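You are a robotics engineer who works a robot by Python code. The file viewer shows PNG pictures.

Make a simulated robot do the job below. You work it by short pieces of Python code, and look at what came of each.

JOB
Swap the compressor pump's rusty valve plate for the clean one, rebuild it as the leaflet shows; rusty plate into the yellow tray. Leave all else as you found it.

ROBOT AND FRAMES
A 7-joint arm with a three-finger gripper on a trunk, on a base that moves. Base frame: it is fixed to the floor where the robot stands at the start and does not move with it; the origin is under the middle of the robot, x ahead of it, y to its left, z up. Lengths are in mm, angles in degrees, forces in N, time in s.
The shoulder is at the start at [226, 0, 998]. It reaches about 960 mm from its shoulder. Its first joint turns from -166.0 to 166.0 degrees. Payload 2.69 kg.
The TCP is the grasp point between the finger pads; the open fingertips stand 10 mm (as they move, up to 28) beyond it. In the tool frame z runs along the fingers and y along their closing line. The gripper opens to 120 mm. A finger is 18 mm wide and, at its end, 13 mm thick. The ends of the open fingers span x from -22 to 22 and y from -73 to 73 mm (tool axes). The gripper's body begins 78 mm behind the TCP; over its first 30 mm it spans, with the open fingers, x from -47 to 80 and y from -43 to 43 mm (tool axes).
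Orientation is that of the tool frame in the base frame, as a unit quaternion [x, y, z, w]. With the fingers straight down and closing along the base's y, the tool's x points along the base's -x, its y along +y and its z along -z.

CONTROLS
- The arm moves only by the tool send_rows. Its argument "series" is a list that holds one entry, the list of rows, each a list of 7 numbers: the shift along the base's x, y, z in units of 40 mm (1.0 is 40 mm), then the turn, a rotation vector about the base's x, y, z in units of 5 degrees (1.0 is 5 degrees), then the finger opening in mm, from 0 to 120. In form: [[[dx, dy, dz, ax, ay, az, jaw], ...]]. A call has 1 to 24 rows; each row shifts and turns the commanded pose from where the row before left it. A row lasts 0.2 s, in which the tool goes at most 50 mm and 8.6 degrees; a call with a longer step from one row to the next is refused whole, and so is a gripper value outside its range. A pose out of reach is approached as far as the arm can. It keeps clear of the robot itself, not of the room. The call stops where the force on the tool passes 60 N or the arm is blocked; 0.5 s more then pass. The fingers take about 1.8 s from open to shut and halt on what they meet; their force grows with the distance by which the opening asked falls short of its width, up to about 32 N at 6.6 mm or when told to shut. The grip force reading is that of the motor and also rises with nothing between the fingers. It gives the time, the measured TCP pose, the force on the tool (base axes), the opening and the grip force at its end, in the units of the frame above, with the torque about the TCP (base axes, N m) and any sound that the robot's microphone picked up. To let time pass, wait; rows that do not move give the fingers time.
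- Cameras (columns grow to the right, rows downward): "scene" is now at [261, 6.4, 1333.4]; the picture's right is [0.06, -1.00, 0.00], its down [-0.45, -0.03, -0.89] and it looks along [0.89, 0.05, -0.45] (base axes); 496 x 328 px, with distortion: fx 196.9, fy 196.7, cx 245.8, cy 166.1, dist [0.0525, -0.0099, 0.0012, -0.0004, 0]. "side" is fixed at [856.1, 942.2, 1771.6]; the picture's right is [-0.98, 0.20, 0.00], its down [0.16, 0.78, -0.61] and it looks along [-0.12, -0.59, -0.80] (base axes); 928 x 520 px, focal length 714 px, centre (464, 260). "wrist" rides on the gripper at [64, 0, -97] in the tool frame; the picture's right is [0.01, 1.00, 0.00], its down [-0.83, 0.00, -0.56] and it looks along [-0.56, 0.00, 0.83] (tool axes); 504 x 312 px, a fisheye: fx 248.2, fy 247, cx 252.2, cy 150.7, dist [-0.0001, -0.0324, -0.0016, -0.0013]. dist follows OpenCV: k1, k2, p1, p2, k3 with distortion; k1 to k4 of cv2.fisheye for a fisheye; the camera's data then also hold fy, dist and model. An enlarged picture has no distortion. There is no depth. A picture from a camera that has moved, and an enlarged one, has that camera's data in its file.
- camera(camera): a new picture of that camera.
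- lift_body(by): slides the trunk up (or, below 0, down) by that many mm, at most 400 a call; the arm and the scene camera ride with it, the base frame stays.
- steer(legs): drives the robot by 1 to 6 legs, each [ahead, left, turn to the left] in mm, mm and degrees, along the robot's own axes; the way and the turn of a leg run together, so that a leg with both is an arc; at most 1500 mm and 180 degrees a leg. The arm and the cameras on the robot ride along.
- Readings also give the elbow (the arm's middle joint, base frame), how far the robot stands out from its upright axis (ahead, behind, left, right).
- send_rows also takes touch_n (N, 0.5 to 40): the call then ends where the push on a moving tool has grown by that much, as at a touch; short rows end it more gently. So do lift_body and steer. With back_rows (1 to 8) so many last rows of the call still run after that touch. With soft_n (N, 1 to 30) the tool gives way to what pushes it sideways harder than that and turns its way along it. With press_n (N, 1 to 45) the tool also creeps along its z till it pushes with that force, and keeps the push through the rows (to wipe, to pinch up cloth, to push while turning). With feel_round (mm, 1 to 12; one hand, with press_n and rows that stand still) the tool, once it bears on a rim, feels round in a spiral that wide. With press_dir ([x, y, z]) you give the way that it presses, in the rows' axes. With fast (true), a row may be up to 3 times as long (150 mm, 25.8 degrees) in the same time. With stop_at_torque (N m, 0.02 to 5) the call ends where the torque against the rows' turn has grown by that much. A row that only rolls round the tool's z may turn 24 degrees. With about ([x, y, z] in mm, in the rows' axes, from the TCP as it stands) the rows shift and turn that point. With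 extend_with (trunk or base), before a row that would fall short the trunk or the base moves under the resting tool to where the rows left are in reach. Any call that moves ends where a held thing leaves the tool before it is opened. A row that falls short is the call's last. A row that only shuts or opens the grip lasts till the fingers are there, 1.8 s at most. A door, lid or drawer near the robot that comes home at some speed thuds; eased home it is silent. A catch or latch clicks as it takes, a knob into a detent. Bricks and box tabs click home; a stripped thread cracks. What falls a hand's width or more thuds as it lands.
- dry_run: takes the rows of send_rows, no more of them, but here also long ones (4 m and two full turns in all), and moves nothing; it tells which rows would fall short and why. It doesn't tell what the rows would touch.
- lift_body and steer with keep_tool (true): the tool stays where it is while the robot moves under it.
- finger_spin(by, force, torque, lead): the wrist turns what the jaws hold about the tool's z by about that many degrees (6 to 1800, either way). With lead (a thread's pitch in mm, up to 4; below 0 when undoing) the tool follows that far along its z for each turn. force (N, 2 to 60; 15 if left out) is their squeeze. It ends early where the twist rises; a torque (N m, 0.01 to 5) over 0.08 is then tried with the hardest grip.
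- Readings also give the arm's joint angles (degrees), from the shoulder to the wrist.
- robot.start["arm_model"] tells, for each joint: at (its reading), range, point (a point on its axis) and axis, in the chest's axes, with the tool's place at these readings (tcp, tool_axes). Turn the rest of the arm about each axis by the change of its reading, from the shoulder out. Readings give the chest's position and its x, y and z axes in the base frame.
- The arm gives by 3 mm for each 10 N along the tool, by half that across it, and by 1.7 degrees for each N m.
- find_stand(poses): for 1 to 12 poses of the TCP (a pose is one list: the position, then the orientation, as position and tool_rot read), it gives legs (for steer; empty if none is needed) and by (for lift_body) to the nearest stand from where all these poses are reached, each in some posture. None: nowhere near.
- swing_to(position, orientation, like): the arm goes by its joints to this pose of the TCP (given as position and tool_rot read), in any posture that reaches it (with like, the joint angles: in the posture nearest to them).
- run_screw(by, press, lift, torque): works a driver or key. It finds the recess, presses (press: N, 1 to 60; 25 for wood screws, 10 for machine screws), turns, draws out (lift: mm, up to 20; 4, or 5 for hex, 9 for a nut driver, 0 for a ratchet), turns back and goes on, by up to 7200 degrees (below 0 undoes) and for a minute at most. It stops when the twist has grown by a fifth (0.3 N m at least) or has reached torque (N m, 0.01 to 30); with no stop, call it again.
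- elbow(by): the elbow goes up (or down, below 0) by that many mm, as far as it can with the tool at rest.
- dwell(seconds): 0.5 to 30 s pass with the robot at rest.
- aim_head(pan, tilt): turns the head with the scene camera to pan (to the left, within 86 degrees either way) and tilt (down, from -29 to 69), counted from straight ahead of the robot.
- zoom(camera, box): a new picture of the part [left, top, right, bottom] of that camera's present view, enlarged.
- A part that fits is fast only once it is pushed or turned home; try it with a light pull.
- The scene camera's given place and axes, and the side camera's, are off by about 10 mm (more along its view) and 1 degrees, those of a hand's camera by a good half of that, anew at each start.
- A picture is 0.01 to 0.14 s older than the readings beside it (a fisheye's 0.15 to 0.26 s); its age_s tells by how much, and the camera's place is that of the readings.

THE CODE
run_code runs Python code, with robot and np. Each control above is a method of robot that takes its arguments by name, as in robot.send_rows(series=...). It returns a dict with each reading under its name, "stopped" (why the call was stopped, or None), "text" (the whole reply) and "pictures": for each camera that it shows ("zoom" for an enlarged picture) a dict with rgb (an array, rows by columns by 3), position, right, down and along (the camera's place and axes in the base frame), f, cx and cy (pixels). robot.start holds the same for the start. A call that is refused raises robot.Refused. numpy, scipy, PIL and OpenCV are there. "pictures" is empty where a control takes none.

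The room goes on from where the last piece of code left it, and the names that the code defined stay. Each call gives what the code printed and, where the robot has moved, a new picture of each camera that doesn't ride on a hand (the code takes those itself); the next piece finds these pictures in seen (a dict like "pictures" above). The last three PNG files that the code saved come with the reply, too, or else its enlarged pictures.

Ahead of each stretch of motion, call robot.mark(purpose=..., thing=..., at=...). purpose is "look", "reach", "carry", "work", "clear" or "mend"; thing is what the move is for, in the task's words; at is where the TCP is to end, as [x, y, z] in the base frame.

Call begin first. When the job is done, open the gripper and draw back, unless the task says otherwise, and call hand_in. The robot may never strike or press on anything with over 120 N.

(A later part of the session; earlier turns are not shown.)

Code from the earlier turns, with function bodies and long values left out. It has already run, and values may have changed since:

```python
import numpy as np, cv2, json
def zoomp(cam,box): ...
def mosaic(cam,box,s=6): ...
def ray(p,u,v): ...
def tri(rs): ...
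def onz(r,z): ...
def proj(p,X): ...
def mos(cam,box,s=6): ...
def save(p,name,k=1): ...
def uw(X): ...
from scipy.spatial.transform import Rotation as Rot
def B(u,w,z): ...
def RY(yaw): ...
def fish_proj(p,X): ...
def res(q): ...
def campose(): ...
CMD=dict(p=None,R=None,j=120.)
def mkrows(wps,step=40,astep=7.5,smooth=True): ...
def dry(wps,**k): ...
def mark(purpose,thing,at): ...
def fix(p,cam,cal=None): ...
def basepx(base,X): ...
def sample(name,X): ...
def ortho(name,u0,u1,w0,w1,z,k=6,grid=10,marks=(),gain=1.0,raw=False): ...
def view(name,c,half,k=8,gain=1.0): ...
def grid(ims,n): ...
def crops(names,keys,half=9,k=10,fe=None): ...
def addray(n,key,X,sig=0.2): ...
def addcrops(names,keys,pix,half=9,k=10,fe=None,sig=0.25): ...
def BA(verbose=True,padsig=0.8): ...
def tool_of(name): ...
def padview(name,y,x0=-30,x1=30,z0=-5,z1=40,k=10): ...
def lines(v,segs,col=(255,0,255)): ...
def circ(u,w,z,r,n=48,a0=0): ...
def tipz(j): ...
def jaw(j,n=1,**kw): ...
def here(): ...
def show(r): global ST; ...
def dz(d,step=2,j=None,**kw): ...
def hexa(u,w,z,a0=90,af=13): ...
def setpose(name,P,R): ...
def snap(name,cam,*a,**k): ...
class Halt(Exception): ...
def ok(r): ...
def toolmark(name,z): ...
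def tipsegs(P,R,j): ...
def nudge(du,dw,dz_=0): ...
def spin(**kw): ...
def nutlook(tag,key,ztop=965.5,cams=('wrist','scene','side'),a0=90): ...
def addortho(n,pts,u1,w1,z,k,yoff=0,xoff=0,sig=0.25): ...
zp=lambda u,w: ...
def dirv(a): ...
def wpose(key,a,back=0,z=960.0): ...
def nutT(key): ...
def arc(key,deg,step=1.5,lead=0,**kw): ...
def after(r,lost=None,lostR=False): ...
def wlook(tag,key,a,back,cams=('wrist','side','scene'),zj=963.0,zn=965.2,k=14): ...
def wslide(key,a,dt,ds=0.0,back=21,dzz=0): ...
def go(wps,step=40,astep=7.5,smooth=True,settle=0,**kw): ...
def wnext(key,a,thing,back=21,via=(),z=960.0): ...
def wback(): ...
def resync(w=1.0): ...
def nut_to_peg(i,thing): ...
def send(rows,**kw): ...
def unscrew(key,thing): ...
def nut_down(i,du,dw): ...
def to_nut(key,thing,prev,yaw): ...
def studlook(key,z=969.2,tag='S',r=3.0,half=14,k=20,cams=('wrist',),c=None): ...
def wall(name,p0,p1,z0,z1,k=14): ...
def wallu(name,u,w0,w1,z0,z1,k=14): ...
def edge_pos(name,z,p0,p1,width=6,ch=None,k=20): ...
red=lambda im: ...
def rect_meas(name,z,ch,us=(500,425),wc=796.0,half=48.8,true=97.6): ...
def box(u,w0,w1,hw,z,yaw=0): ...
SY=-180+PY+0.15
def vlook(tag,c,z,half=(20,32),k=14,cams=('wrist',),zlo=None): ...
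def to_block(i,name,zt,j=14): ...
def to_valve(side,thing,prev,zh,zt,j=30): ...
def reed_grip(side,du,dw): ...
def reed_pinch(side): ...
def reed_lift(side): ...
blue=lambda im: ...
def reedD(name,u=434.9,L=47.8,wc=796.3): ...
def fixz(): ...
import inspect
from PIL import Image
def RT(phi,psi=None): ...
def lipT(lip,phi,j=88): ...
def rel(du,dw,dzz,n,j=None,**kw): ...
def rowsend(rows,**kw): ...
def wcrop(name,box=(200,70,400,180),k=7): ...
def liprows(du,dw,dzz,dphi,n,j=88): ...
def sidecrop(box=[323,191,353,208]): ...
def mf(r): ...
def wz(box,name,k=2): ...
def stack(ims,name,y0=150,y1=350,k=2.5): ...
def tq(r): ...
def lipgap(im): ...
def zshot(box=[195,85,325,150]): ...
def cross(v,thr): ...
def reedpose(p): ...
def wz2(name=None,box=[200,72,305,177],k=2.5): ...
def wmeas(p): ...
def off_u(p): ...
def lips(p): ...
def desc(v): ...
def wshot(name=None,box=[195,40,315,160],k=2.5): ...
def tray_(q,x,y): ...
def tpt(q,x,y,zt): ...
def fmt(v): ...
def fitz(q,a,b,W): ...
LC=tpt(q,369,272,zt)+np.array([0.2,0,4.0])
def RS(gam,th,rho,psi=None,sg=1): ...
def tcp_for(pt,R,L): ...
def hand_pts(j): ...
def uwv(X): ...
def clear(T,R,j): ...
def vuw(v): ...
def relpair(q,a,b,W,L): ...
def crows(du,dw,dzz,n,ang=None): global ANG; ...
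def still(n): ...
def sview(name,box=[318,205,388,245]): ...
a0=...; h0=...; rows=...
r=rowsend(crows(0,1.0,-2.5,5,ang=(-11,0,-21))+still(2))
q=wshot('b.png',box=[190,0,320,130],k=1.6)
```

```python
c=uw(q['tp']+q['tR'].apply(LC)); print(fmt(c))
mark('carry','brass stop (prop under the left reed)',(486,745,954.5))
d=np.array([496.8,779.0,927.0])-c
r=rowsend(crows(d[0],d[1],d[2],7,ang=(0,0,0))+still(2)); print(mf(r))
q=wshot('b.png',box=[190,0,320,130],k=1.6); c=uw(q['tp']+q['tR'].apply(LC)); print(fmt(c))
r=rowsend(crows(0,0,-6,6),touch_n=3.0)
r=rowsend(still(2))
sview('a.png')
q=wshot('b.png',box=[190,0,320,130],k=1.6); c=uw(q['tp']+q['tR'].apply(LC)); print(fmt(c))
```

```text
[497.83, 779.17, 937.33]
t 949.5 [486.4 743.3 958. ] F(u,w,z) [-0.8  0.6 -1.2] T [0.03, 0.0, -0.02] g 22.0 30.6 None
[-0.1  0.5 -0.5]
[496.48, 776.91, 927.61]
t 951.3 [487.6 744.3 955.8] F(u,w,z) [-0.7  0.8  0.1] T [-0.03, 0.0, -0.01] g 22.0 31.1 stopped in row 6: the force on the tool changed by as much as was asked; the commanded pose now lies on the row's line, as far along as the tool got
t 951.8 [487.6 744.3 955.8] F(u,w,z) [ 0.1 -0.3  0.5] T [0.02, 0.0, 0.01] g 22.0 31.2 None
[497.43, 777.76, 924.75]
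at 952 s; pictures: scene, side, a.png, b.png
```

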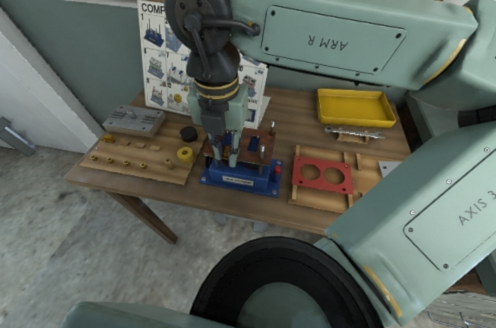

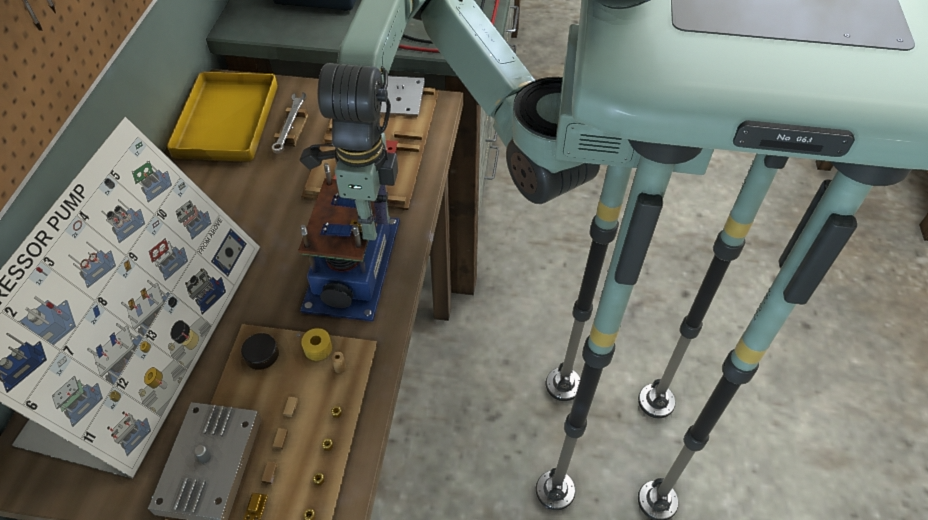

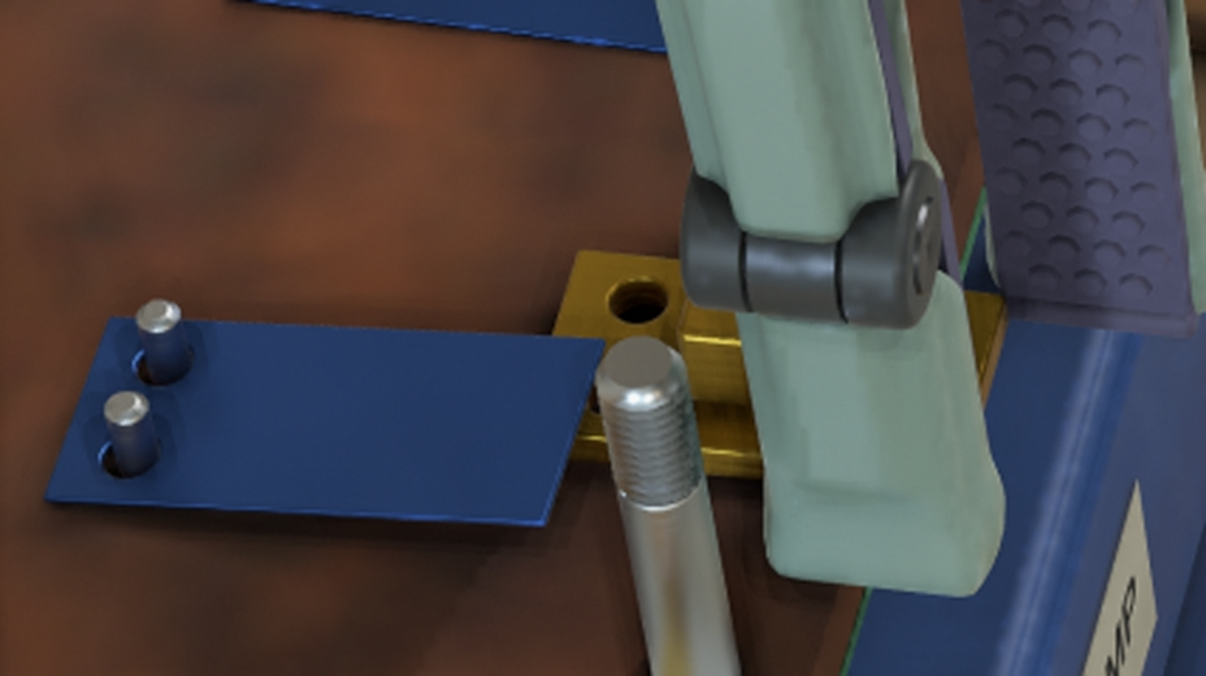

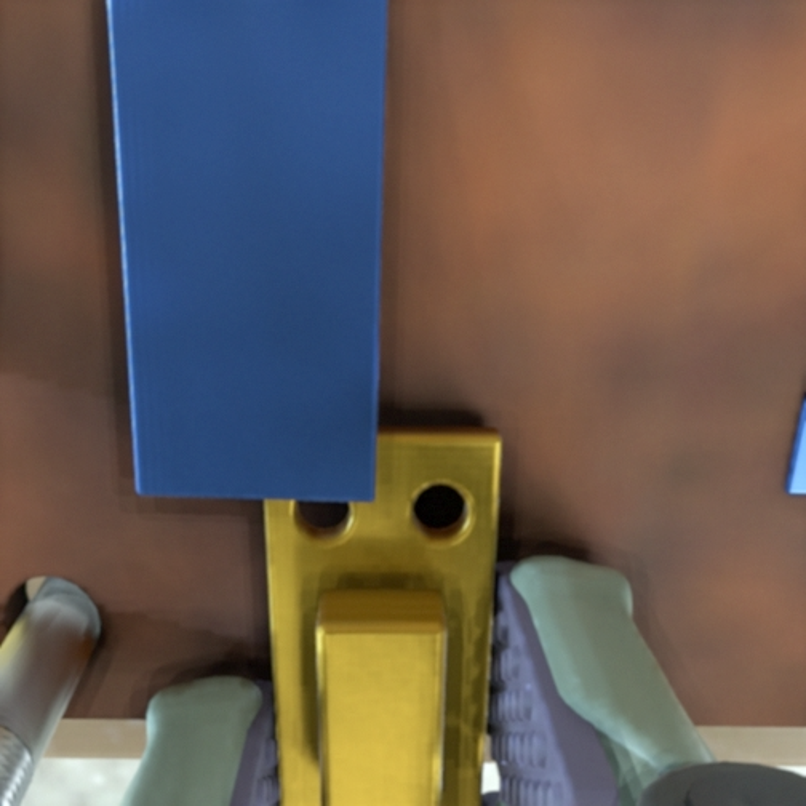

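```python
mark('reach','left reed',(497.7,801.5,955.5))
CMD['R']=RY(SY); CMD['j']=14
r=rowsend(rel(0,0,0,1,j=28))
r=go([((487,745,975),SY,28),((492,775,979),SY,28),((497.7,801.5,972),SY,28),((497.7,801.5,959),SY,28,5)],step=14,settle=2)
q=wshot('a.png',box=[195,60,315,180],k=2.2)
```

```text
t 952.4 [486.8 745.2 956.1] F(u,w,z) [ 1.4 -0.2  1.2] T [0.02, 0.03, -0.01] g 27.9 0.0 None
t955.3 read [497.6, 802.4, 959.4] F [0.2, 0.0, 6.2] T [0.1, -0.08, 0.04] g 28.3 0.0 J [45, 111, -66, 124, -59, 97, 84]
    mean force: [0.32, -0.43, 5.74]
    est [497.7, 801.5, 959.0] rot [0.0, 0.0, 179.78] (loaded)
at 955 s; pictures: scene, side, a.png
```

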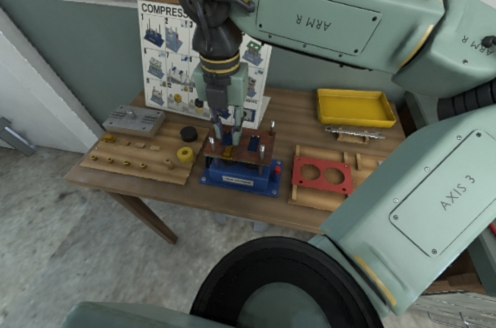

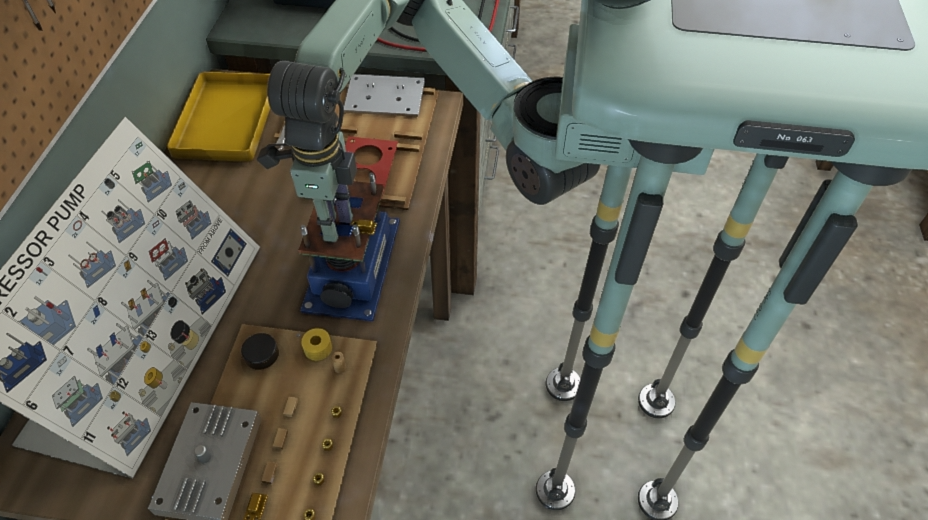

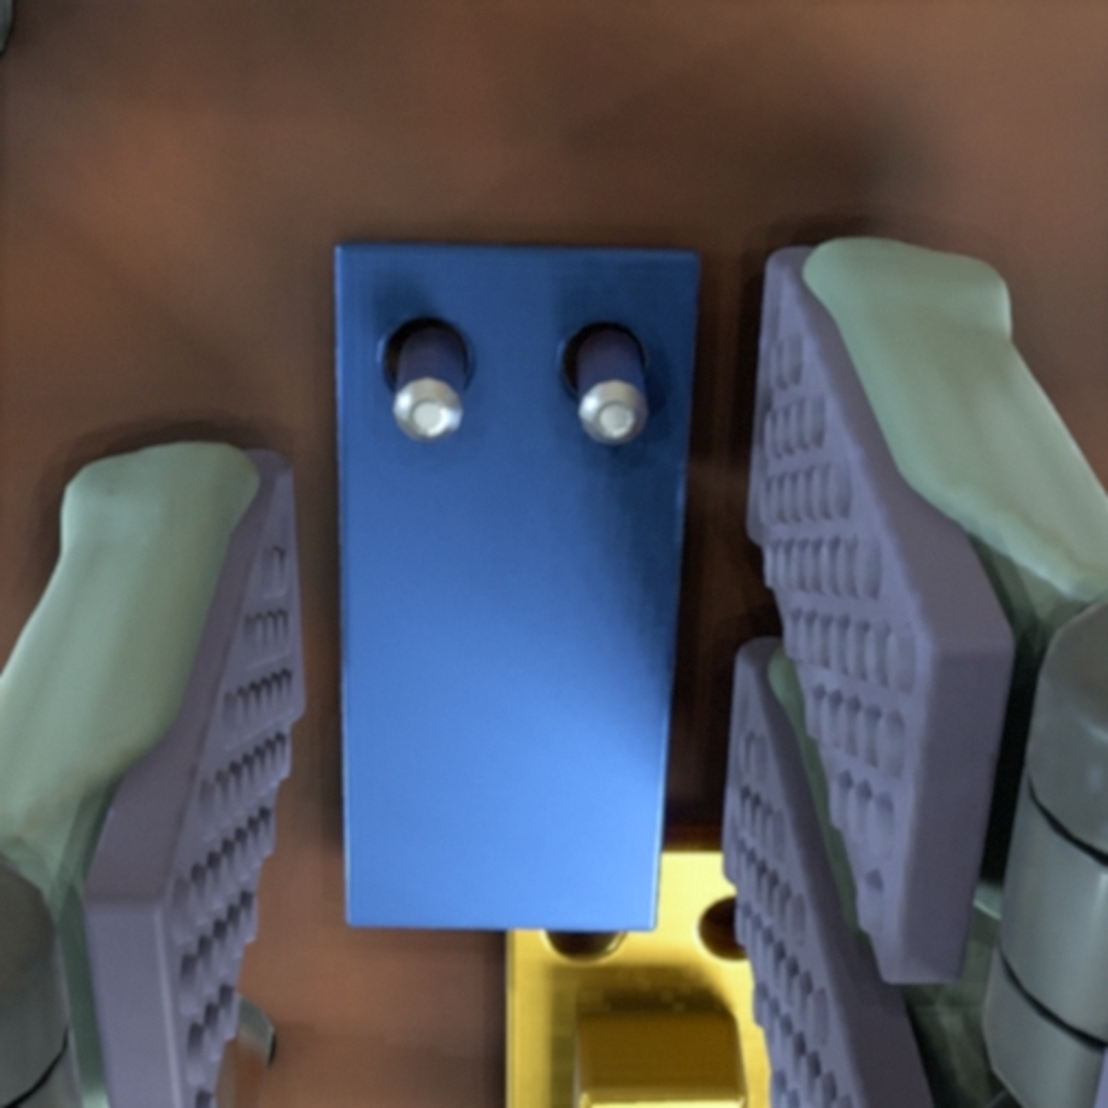

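```python
print(fmt(tpt(q,690,853,31.0)),fmt(tpt(q,349,926,30)),fmt(tpt(q,657,930,30)),fmt(tpt(q,335,244,34.5)),fmt(tpt(q,701,251,34.5)))
r=rowsend(rel(0,0,2.5,1,j=28)+rel(0.5,3.0,0,2,j=28)+rel(0,0,-3.5,2,j=28)+rel(0,0,-5,5,j=28),touch_n=3.5)
r=rowsend(rel(0,0,0,2,j=28))
q=wshot('a.png',box=[195,60,315,180],k=2.2)
```

```text
[-22.79, 12.06, 31.00] [-28.47, -12.16, 30.00] [-28.81, 9.92, 30.00] [19.59, -11.42, 34.50] [19.26, 10.84, 34.50]
t 957.6 [498.2 804.9 954.4] F(u,w,z) [-0.  -0.6  0.7] T [-0.01, 0.0, 0.01] g 28.3 0.0 stopped in row 9: the force on the tool changed by as much as was asked; the commanded pose now lies on the row's line, as far along as the tool got
t 958.1 [498.2 804.9 954.4] F(u,w,z) [-0.7 -1.1 -0.2] T [0.01, -0.02, 0.04] g 28.3 0.0 None
at 958 s; pictures: scene, side, a.png
```

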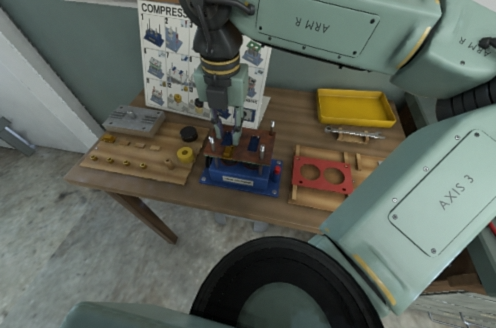

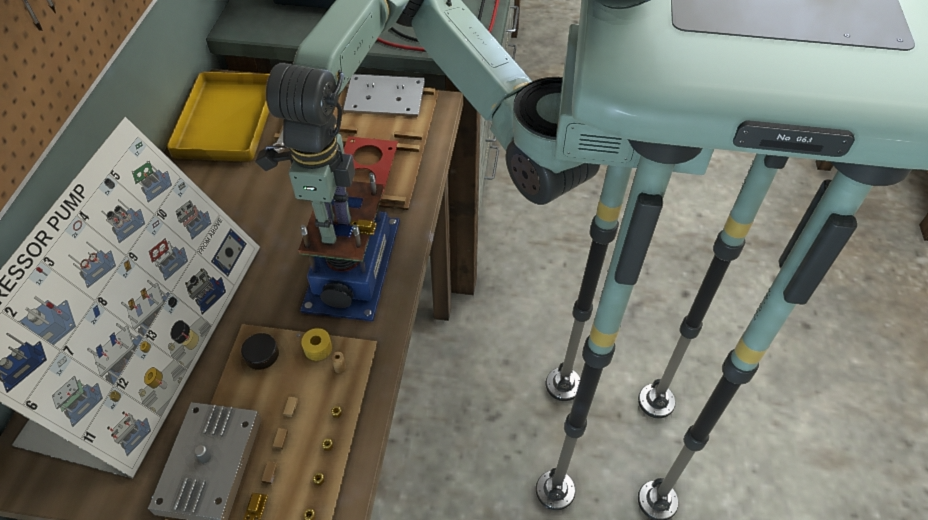

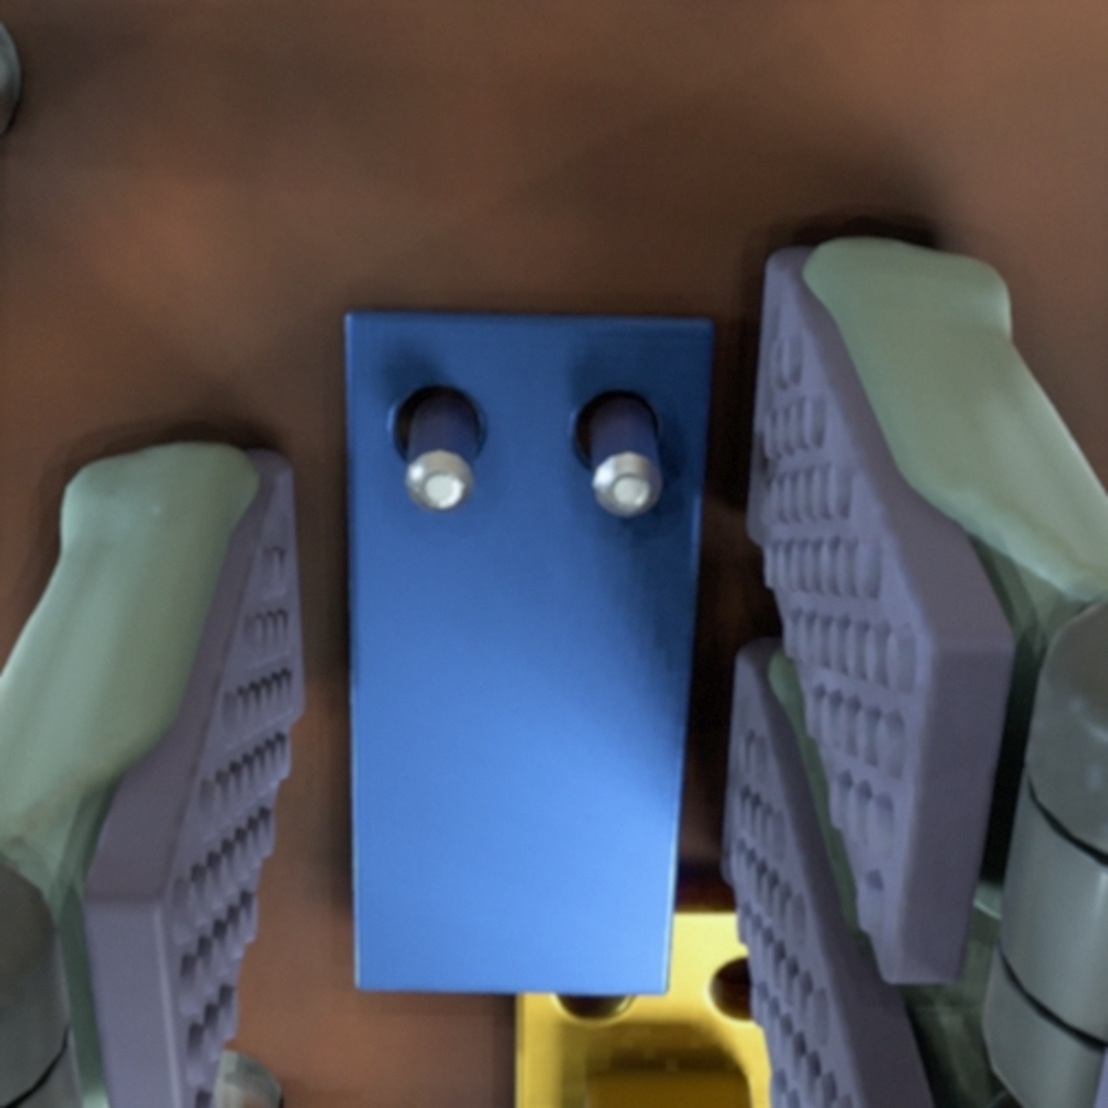

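```python
r=rowsend(rel(0,0,0,1,j=23.6)+rel(0,0,0,3,j=20.4)); print(mf(r))
q=wshot('a.png',box=[195,60,315,180],k=2.2)
```

```text
t 959.3 [498.2 804.9 954.4] F(u,w,z) [-0.2 -0.2  1.1] T [0.0, 0.0, -0.01] g 22.0 4.9 None
[ 0.1  0.3 -0. ]
at 959 s; pictures: scene, side, a.png
```

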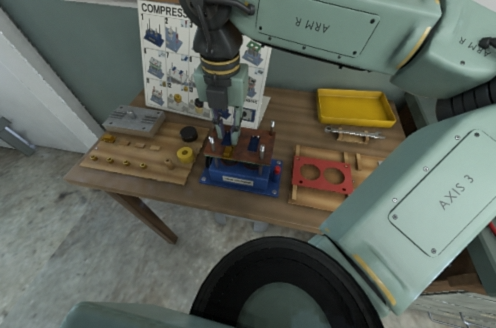

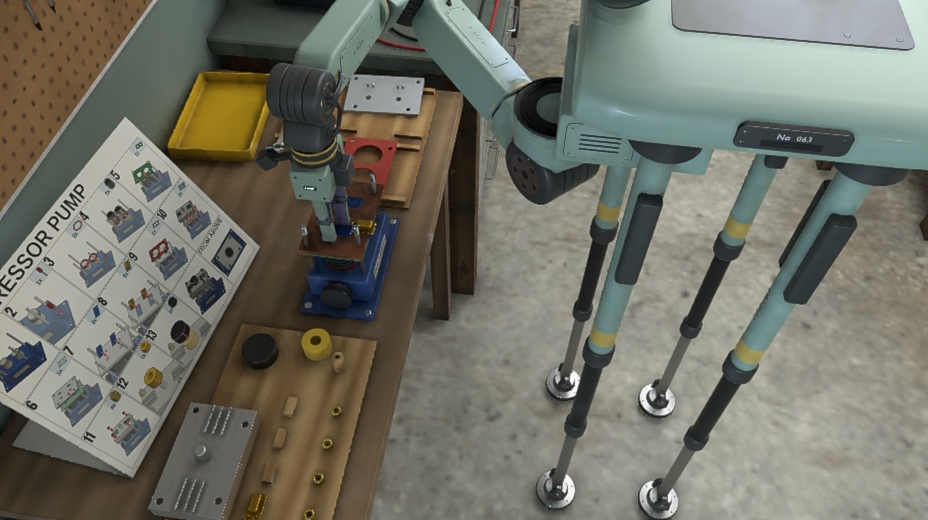

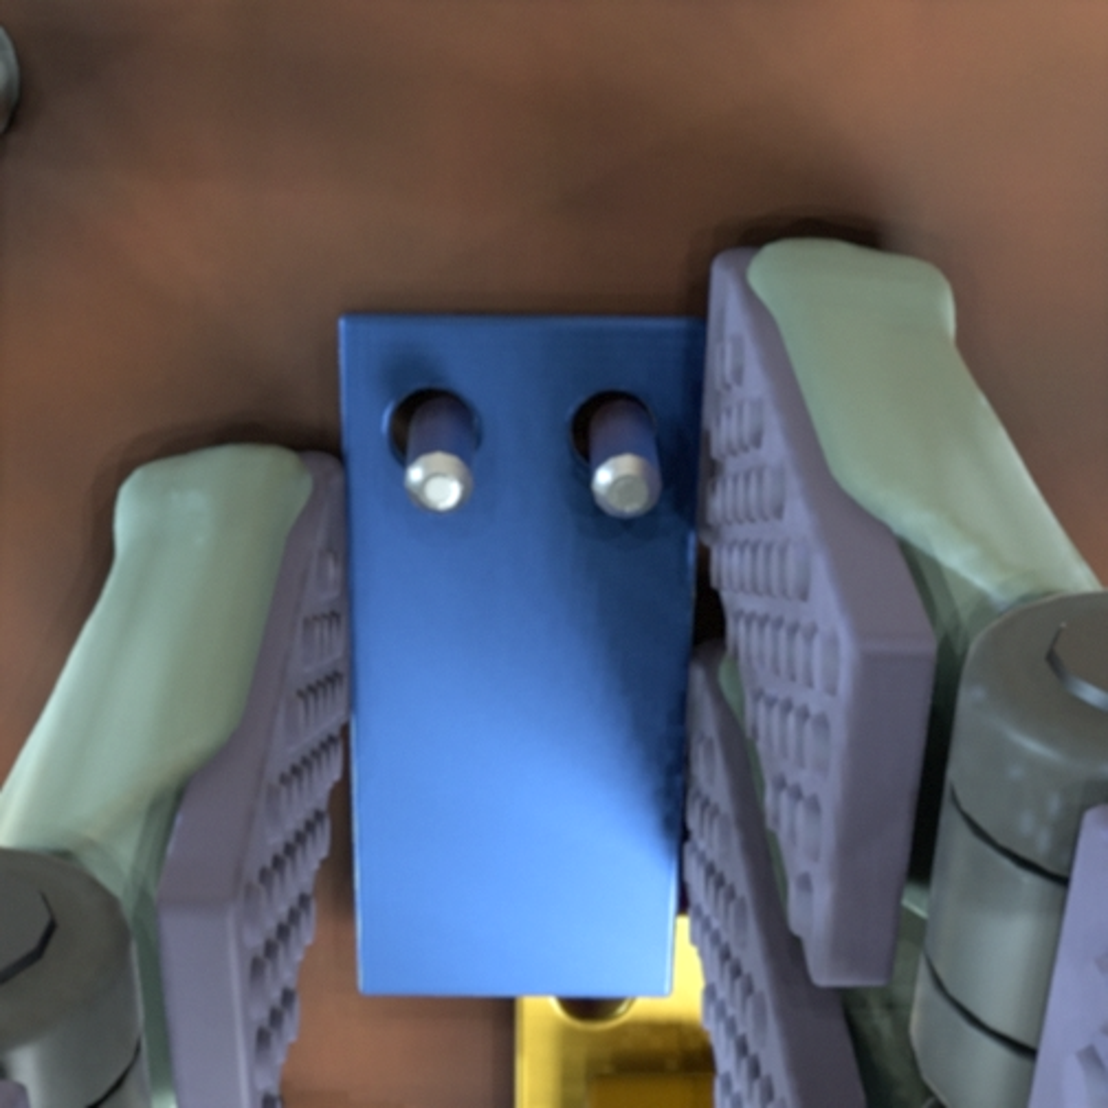

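```python
mark('carry','left reed',(497.8,804.5,969))
r=rowsend(rel(-0.4,-0.5,4,3,j=20.4)+rel(0,0,11,4,j=20.4)+rel(0,0,0,2,j=20.4)); print(mf(r))
q=wshot('a.png',box=[195,60,315,180],k=2.2)
sview('b.png')
```

```text
t 961.2 [498.3 802.9 969.4] F(u,w,z) [-0.6  0.4 -0.4] T [0.0, 0.0, -0.01] g 22.0 5.3 None
[-0.2 -0.3 -0.3]
at 961 s; pictures: scene, side, a.png, b.png
```

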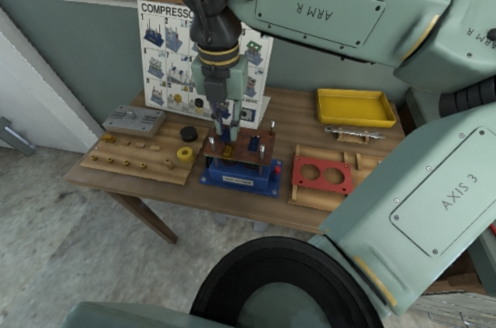

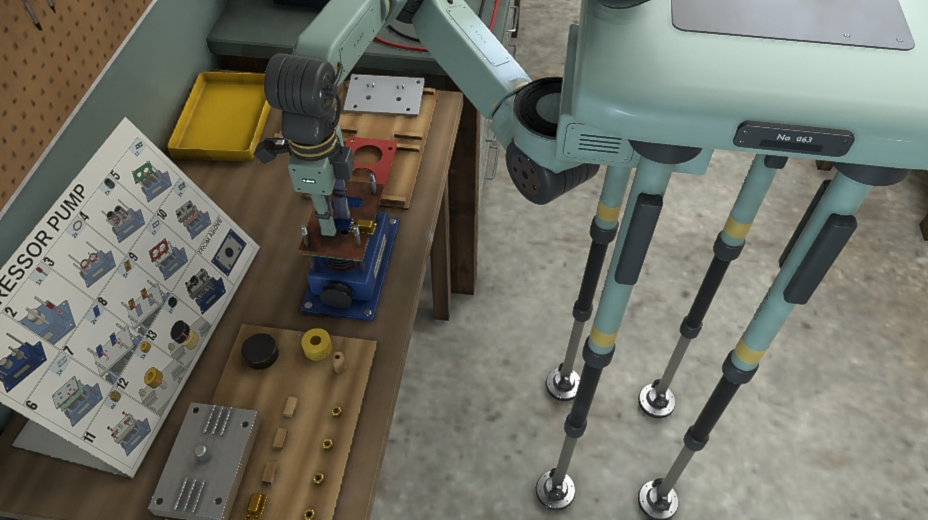

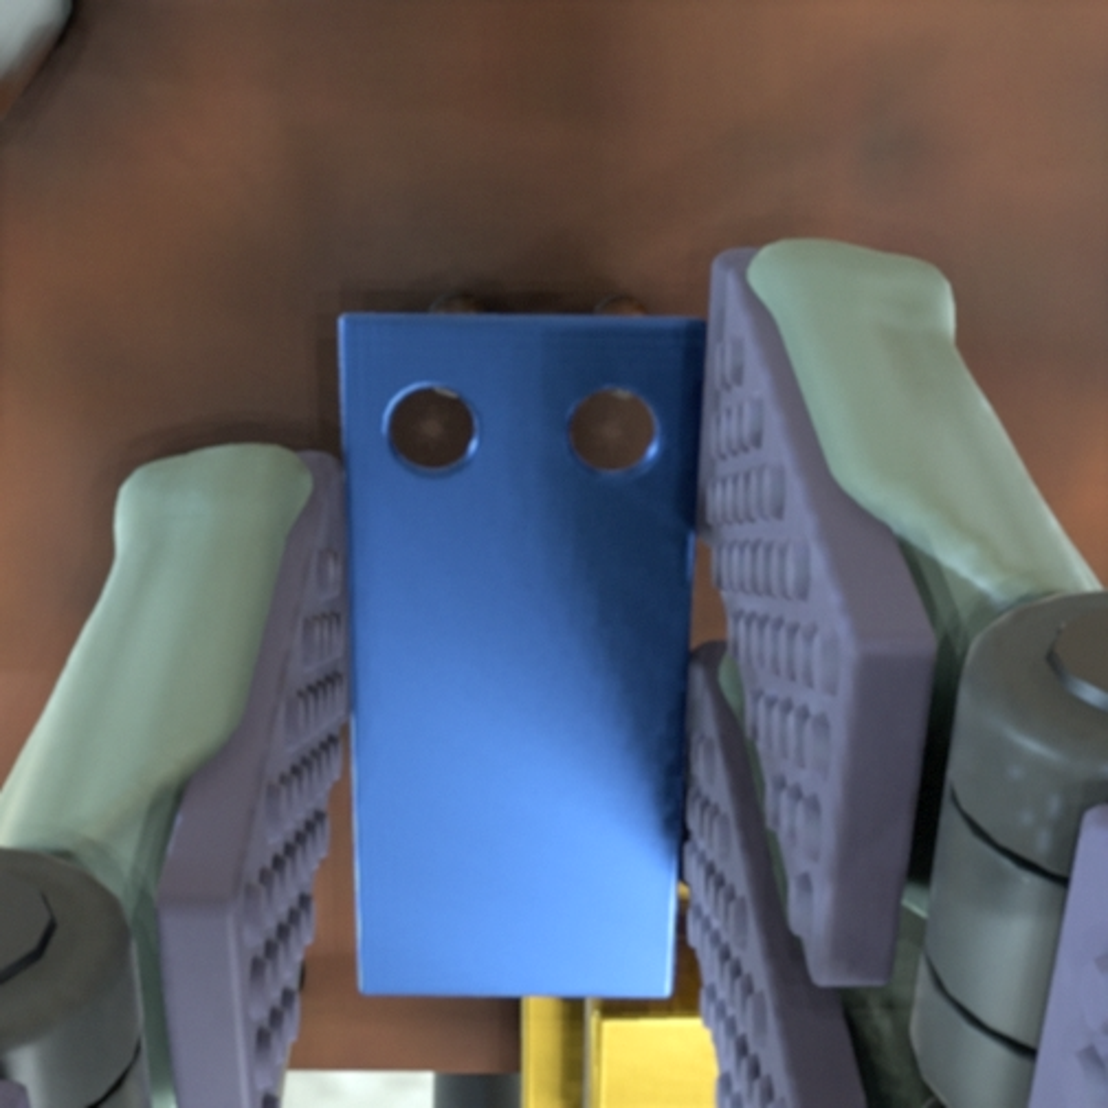

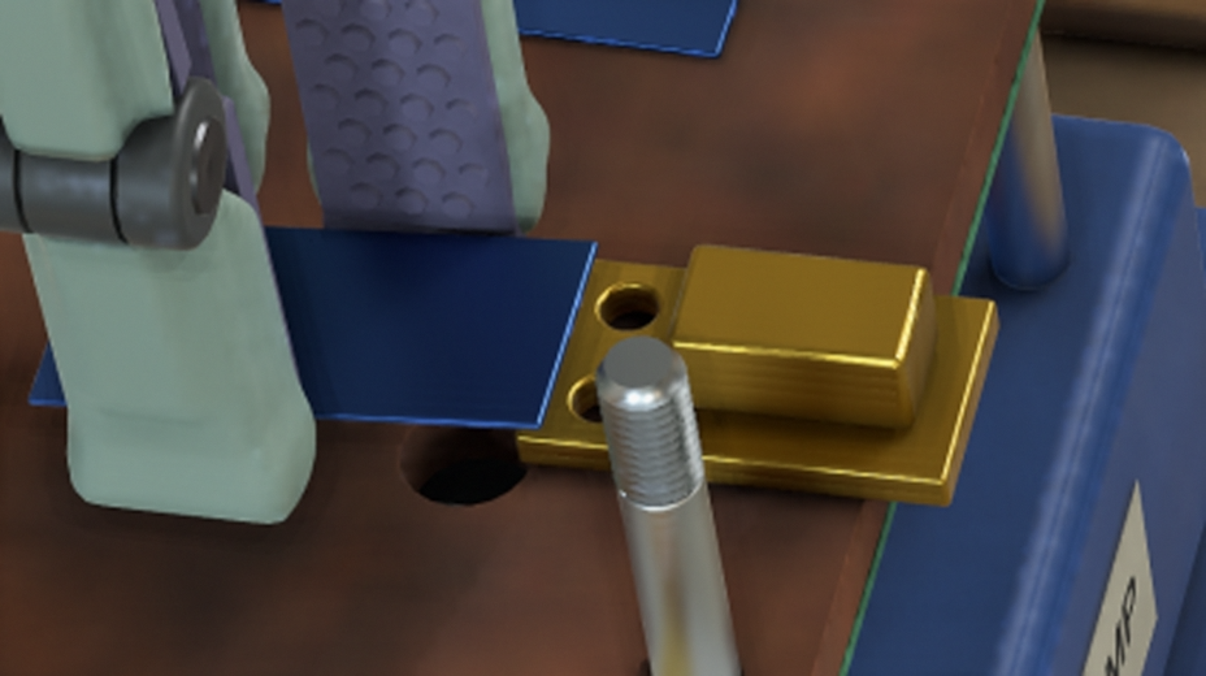

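```python
def RP(psi,th): return RY(psi)*Rot.from_rotvec([0,np.radians(th),0])   # th>0: the tool's +x end up
CMD['R']=RY(SY); CMD['j']=20.4
mark('carry','left reed',(745.6,823.2,840.6))
r=go([((499,802,1006),SY,20.4),((580,805,1012),-160,20.4),((690,817,960),-115,20.4),((742,823,885),RP(-90,5.5),20.4),((745.6,823.2,848),RP(-90,5.5),20.4,12)],step=32,astep=7,settle=2)
q=wshot('a.png',box=[195,60,315,180],k=2.2)
z=robot.zoom(camera='scene',box=[120,125,165,165])['pictures']['zoom']; Image.fromarray(z['rgb']).resize((z['rgb'].shape[1]*2,z['rgb'].shape[0]*2),Image.BICUBIC).save('b.png')
```

```text
t963.0 read [564.9, 803.8, 1010.8] F [0.3, -0.2, 1.1] T [-0.0, -0.01, 0.01] g 20.2 0.1 J [32, 115, -65, 112, -56, 101, 72]
    heard: thud | stopped in row 7: the held thing left the tool; the commanded pose is now the measured one
    est [564.09, 803.83, 1011.15] rot [0.33, 2.77, -163.14] resid [-181.5, -19.4, 163.2] [3.66, -5.1, -73.13]
at 963 s; pictures: scene, side, a.png, b.png
```

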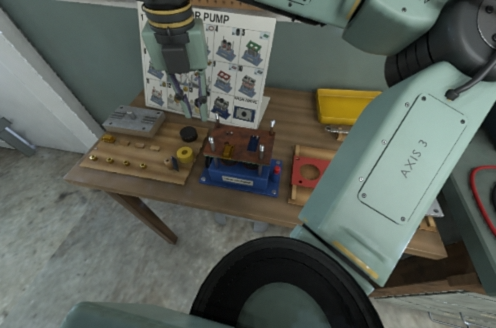

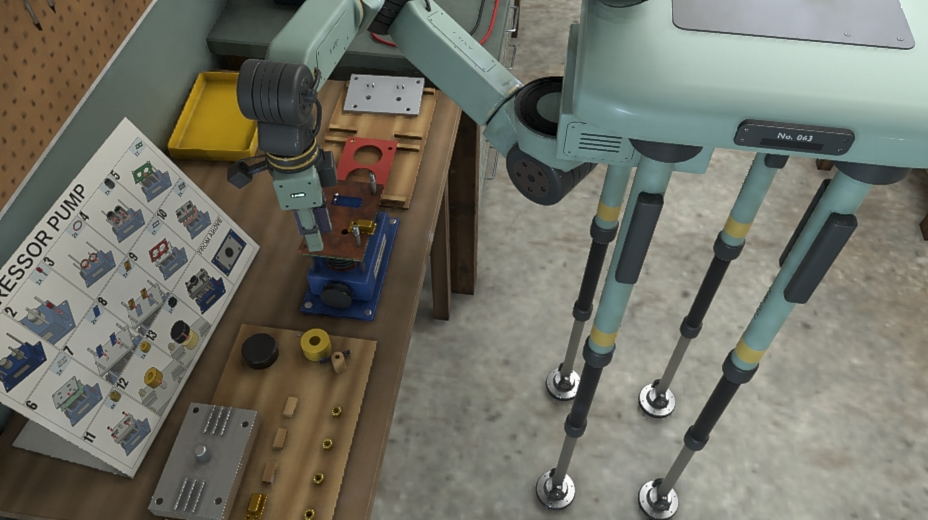

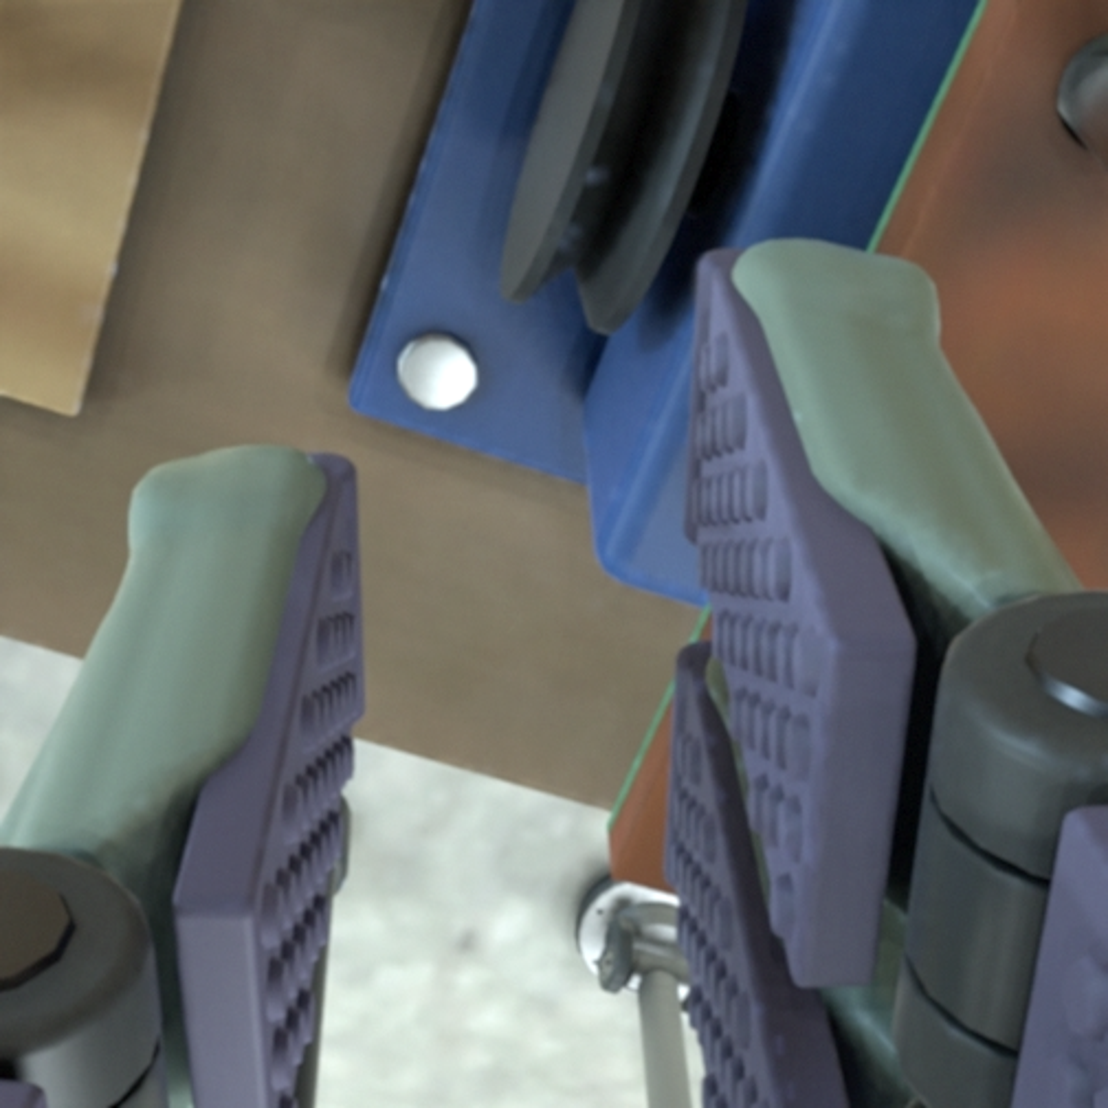

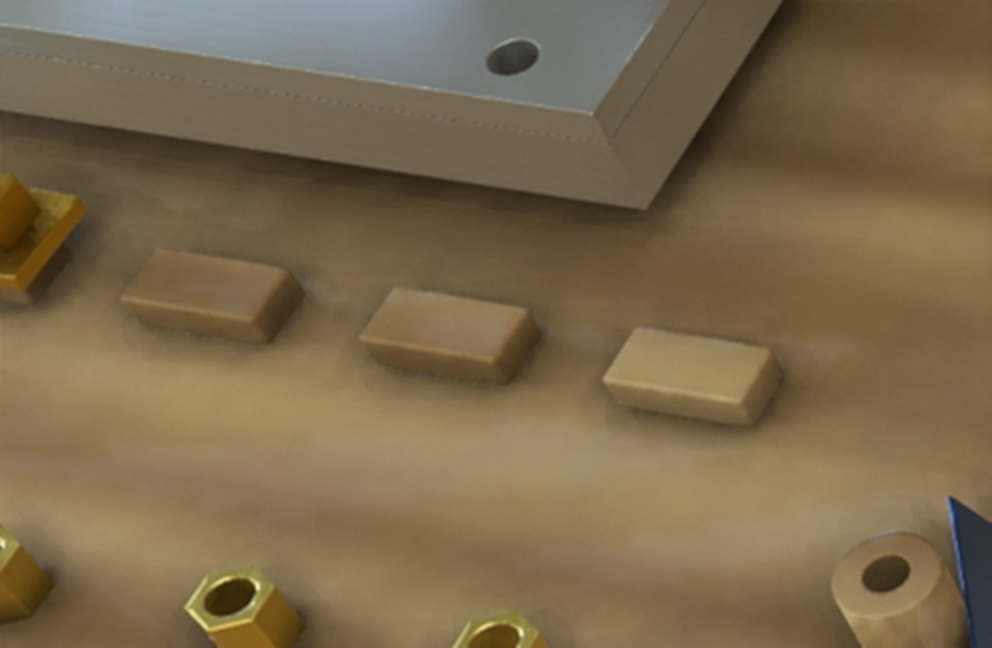

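```python
z=robot.zoom(camera='scene',box=[148,145,190,185])['pictures']['zoom']; Zs=z; Image.fromarray(z['rgb']).resize((z['rgb'].shape[1]*2,z['rgb'].shape[0]*2),Image.BICUBIC).save('a.png')
z=robot.zoom(camera='side',box=[300,335,380,380])['pictures']['zoom']; Zd=z; Image.fromarray(z['rgb']).resize((1392,780),Image.BICUBIC).save('b.png')
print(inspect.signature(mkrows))
sv=dict(CMD); CMD['p']=B(498.3,802.9,969.4); CMD['R']=RY(SY); CMD['j']=20.4
try:
    o=mkrows([((499,802,1006),SY,20.4),((580,805,1012),-160,20.4),((690,817,960),-115,20.4),((742,823,885),RP(-90,5.5),20.4),((745.6,823.2,848),RP(-90,5.5),20.4,12)],32,7,True)
    rows=o[0] if isinstance(o,tuple) else o
    for w_ in rows: print(['%.3f'%x for x in w_[:6]],repr(w_[6]))
except Exception as e: print(e)
CMD.update(sv)
```

```text
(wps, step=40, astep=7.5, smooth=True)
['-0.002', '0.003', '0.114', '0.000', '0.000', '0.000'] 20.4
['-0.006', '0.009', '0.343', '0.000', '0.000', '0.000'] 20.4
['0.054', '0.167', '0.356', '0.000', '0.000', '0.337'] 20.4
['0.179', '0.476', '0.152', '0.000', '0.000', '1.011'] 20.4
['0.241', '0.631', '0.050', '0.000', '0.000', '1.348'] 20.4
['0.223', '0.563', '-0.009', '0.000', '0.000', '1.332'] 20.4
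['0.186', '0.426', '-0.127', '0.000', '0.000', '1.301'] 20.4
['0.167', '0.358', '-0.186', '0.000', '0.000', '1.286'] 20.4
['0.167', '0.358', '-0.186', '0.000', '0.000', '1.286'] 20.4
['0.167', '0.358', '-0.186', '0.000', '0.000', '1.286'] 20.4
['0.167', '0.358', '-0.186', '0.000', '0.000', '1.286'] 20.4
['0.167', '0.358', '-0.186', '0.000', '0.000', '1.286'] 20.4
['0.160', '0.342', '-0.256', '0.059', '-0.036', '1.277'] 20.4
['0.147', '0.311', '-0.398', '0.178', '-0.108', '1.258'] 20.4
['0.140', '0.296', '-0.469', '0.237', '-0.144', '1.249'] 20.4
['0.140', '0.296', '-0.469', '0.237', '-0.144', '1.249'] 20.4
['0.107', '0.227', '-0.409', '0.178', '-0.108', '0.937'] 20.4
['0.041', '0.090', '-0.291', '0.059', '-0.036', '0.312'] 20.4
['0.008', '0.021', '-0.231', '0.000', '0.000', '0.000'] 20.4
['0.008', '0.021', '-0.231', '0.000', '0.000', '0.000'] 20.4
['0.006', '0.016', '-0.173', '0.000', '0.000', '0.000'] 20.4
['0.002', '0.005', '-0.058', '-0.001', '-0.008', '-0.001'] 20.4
at 963 s; pictures: a.png, b.png
```

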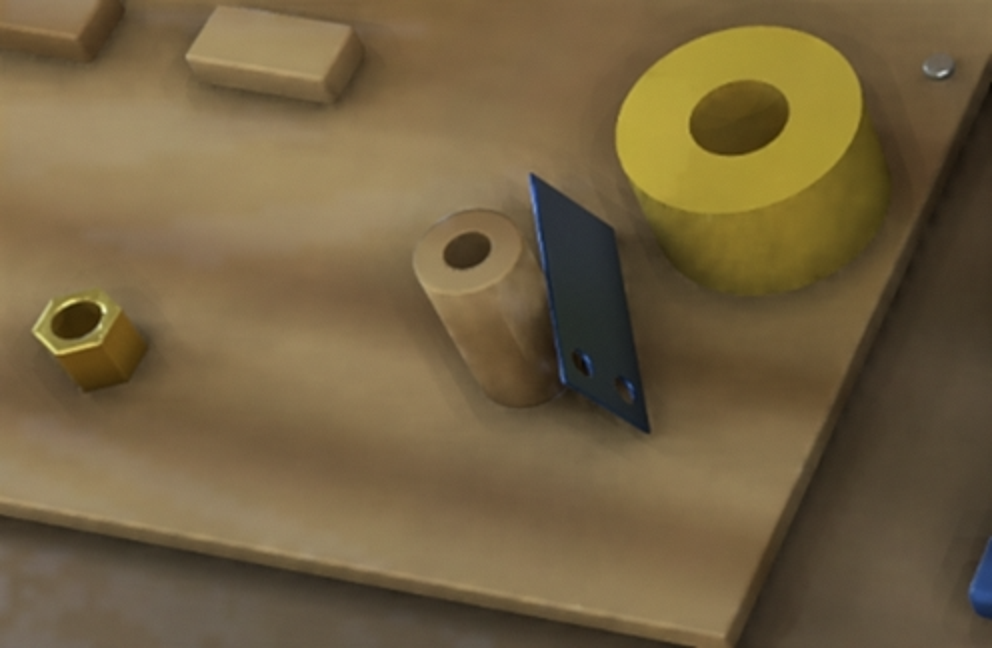

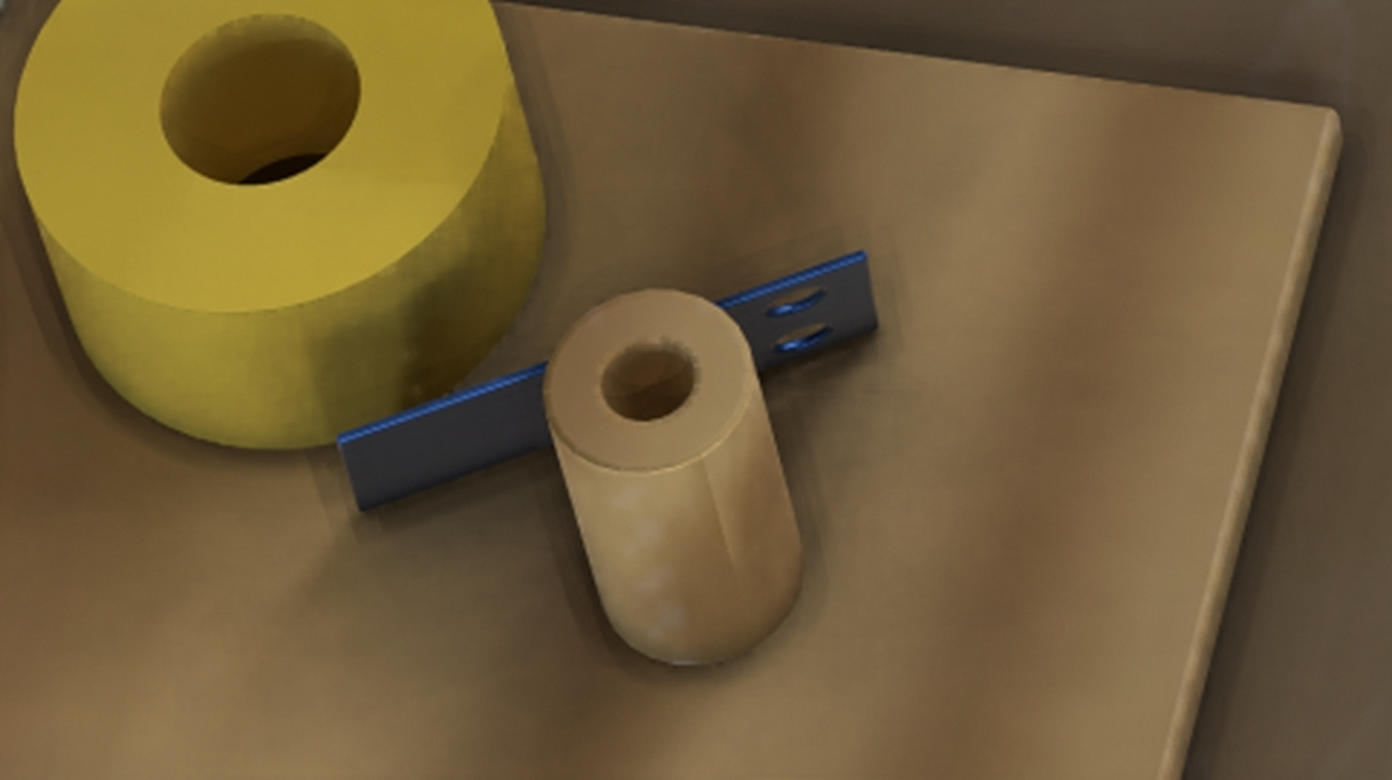

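```python
def zray(p,cam,x,y,k):
    f=fix(p,cam); x=(x+0.5)/k; y=(y+0.5)/k
    d=np.array(f['along'])+np.array(f['right'])*(x-f['cx'])/f['f']+np.array(f['down'])*(y-f['cy'])/f['f']
    return np.array(f['position'],float),d/np.linalg.norm(d)
def tri2(*rs):
    A=np.zeros((3,3)); b=np.zeros(3)
    for o,d in rs: M=np.eye(3)-np.outer(d,d); A+=M; b+=M@o
    X=np.linalg.solve(A,b); return uw(X),max(np.linalg.norm(np.cross(X-o,d)) for o,d in rs)
C={}
for n,a,b in [('tr',(531,173),(339,439)),('tf',(563,388),(864,252)),('bf',(650,433),(878,327)),('br',(612,230),(362,511)),('tube',(467,250),(650,380)),('filt',(739,118),(261,99))]:
    X,e=tri2(zray(Zs,'scene',*a,2),zray(Zd,'side',*b,1.5)); C[n]=X; print(n,fmt(X),round(e,2))
print(np.linalg.norm(C['tr']-C['tf']),np.linalg.norm(C['br']-C['bf']),np.linalg.norm(C['tr']-C['br']),np.linalg.norm(C['tf']-C['bf']))
Ld=(C['tr']-C['tf']+C['br']-C['bf']); Ld/=np.linalg.norm(Ld); Wv=(C['tr']-C['br']+C['tf']-C['bf']); Wv/=np.linalg.norm(Wv)
RC=np.mean([C[k] for k in('tr','tf','bf','br')],0); print(fmt(RC),fmt(Ld),fmt(Wv),np.degrees(np.arctan2(Ld[0],Ld[1])),np.degrees(np.arcsin(Wv[2])))
nrm=np.array([Ld[1],-Ld[0],0])
for k in('tube','filt'): print(k,'along',(C[k]-RC)@Ld,'across',(C[k]-RC)@nrm)
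```

```text
tr [670.17, 794.69, 827.51] 1.47
tf [645.88, 753.54, 827.43] 2.06
bf [640.08, 758.30, 805.34] 0.02
br [664.48, 798.94, 805.13] 0.15
tube [666.39, 767.57, 839.30] 0.1
filt [638.20, 811.12, 828.98] 0.23
47.77884742523002 47.400153034599725 23.477181237552895 23.32989800133758
[655.15, 776.37, 816.35] [0.51, 0.86, -0.00] [0.25, -0.19, 0.95] 30.765538111276307 71.81949550417546
tube along -1.8477827534879658 across 14.15481706187605
filt along 21.168495692195254 across -32.34327719809468
at 963 s; pictures: none, as the robot has not moved
```

```python
RC=np.array([655.2,776.4,816.0]); PSI_R=-239.3
LR=np.array([7.5,0,25.5])
R1=RP(PSI_R,-15); T1=tcp_for(RC,R1,LR); zt_=vuw(R1.apply([0,0,1])); print(fmt(T1),fmt(zt_),fmt(vuw(R1.apply([0,1,0]))))
H1=tuple(np.array(T1)-zt_*28)
CMD['p']=np.array(r['position'],float); CMD['R']=Rot.from_quat(r['tool_rot']); CMD['j']=20.4
for psi in (-180,-210,-239):
    R2=RP(psi,56.8); T2=tcp_for((666.4,767.6,840),R2,LR)
    print(psi,fmt(T2))
    try:
        o=dry([((620,790,960),RP(-205,-6),58),(H1,R1,58),(T1,R1,58),((T1[0],T1[1],T1[2]+45),R1,40),((T2[0],T2[1],T2[2]+25),R2,40),(T2,R2,40)])
        print(o['text'] if isinstance(o,dict) else o)
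    except Exception as e: print('ERR',e)
```

```text
[655.75, 776.07, 842.57] [0.22, -0.13, -0.97] [-0.51, -0.86, 0.00]
-180 [666.40, 742.16, 847.69]
30 every row is in reach
None
-210 [679.12, 745.56, 847.69]
28 every row is in reach
None
-239 [688.21, 754.50, 847.69]
27 every row is in reach
None
at 963 s; pictures: scene, side
```

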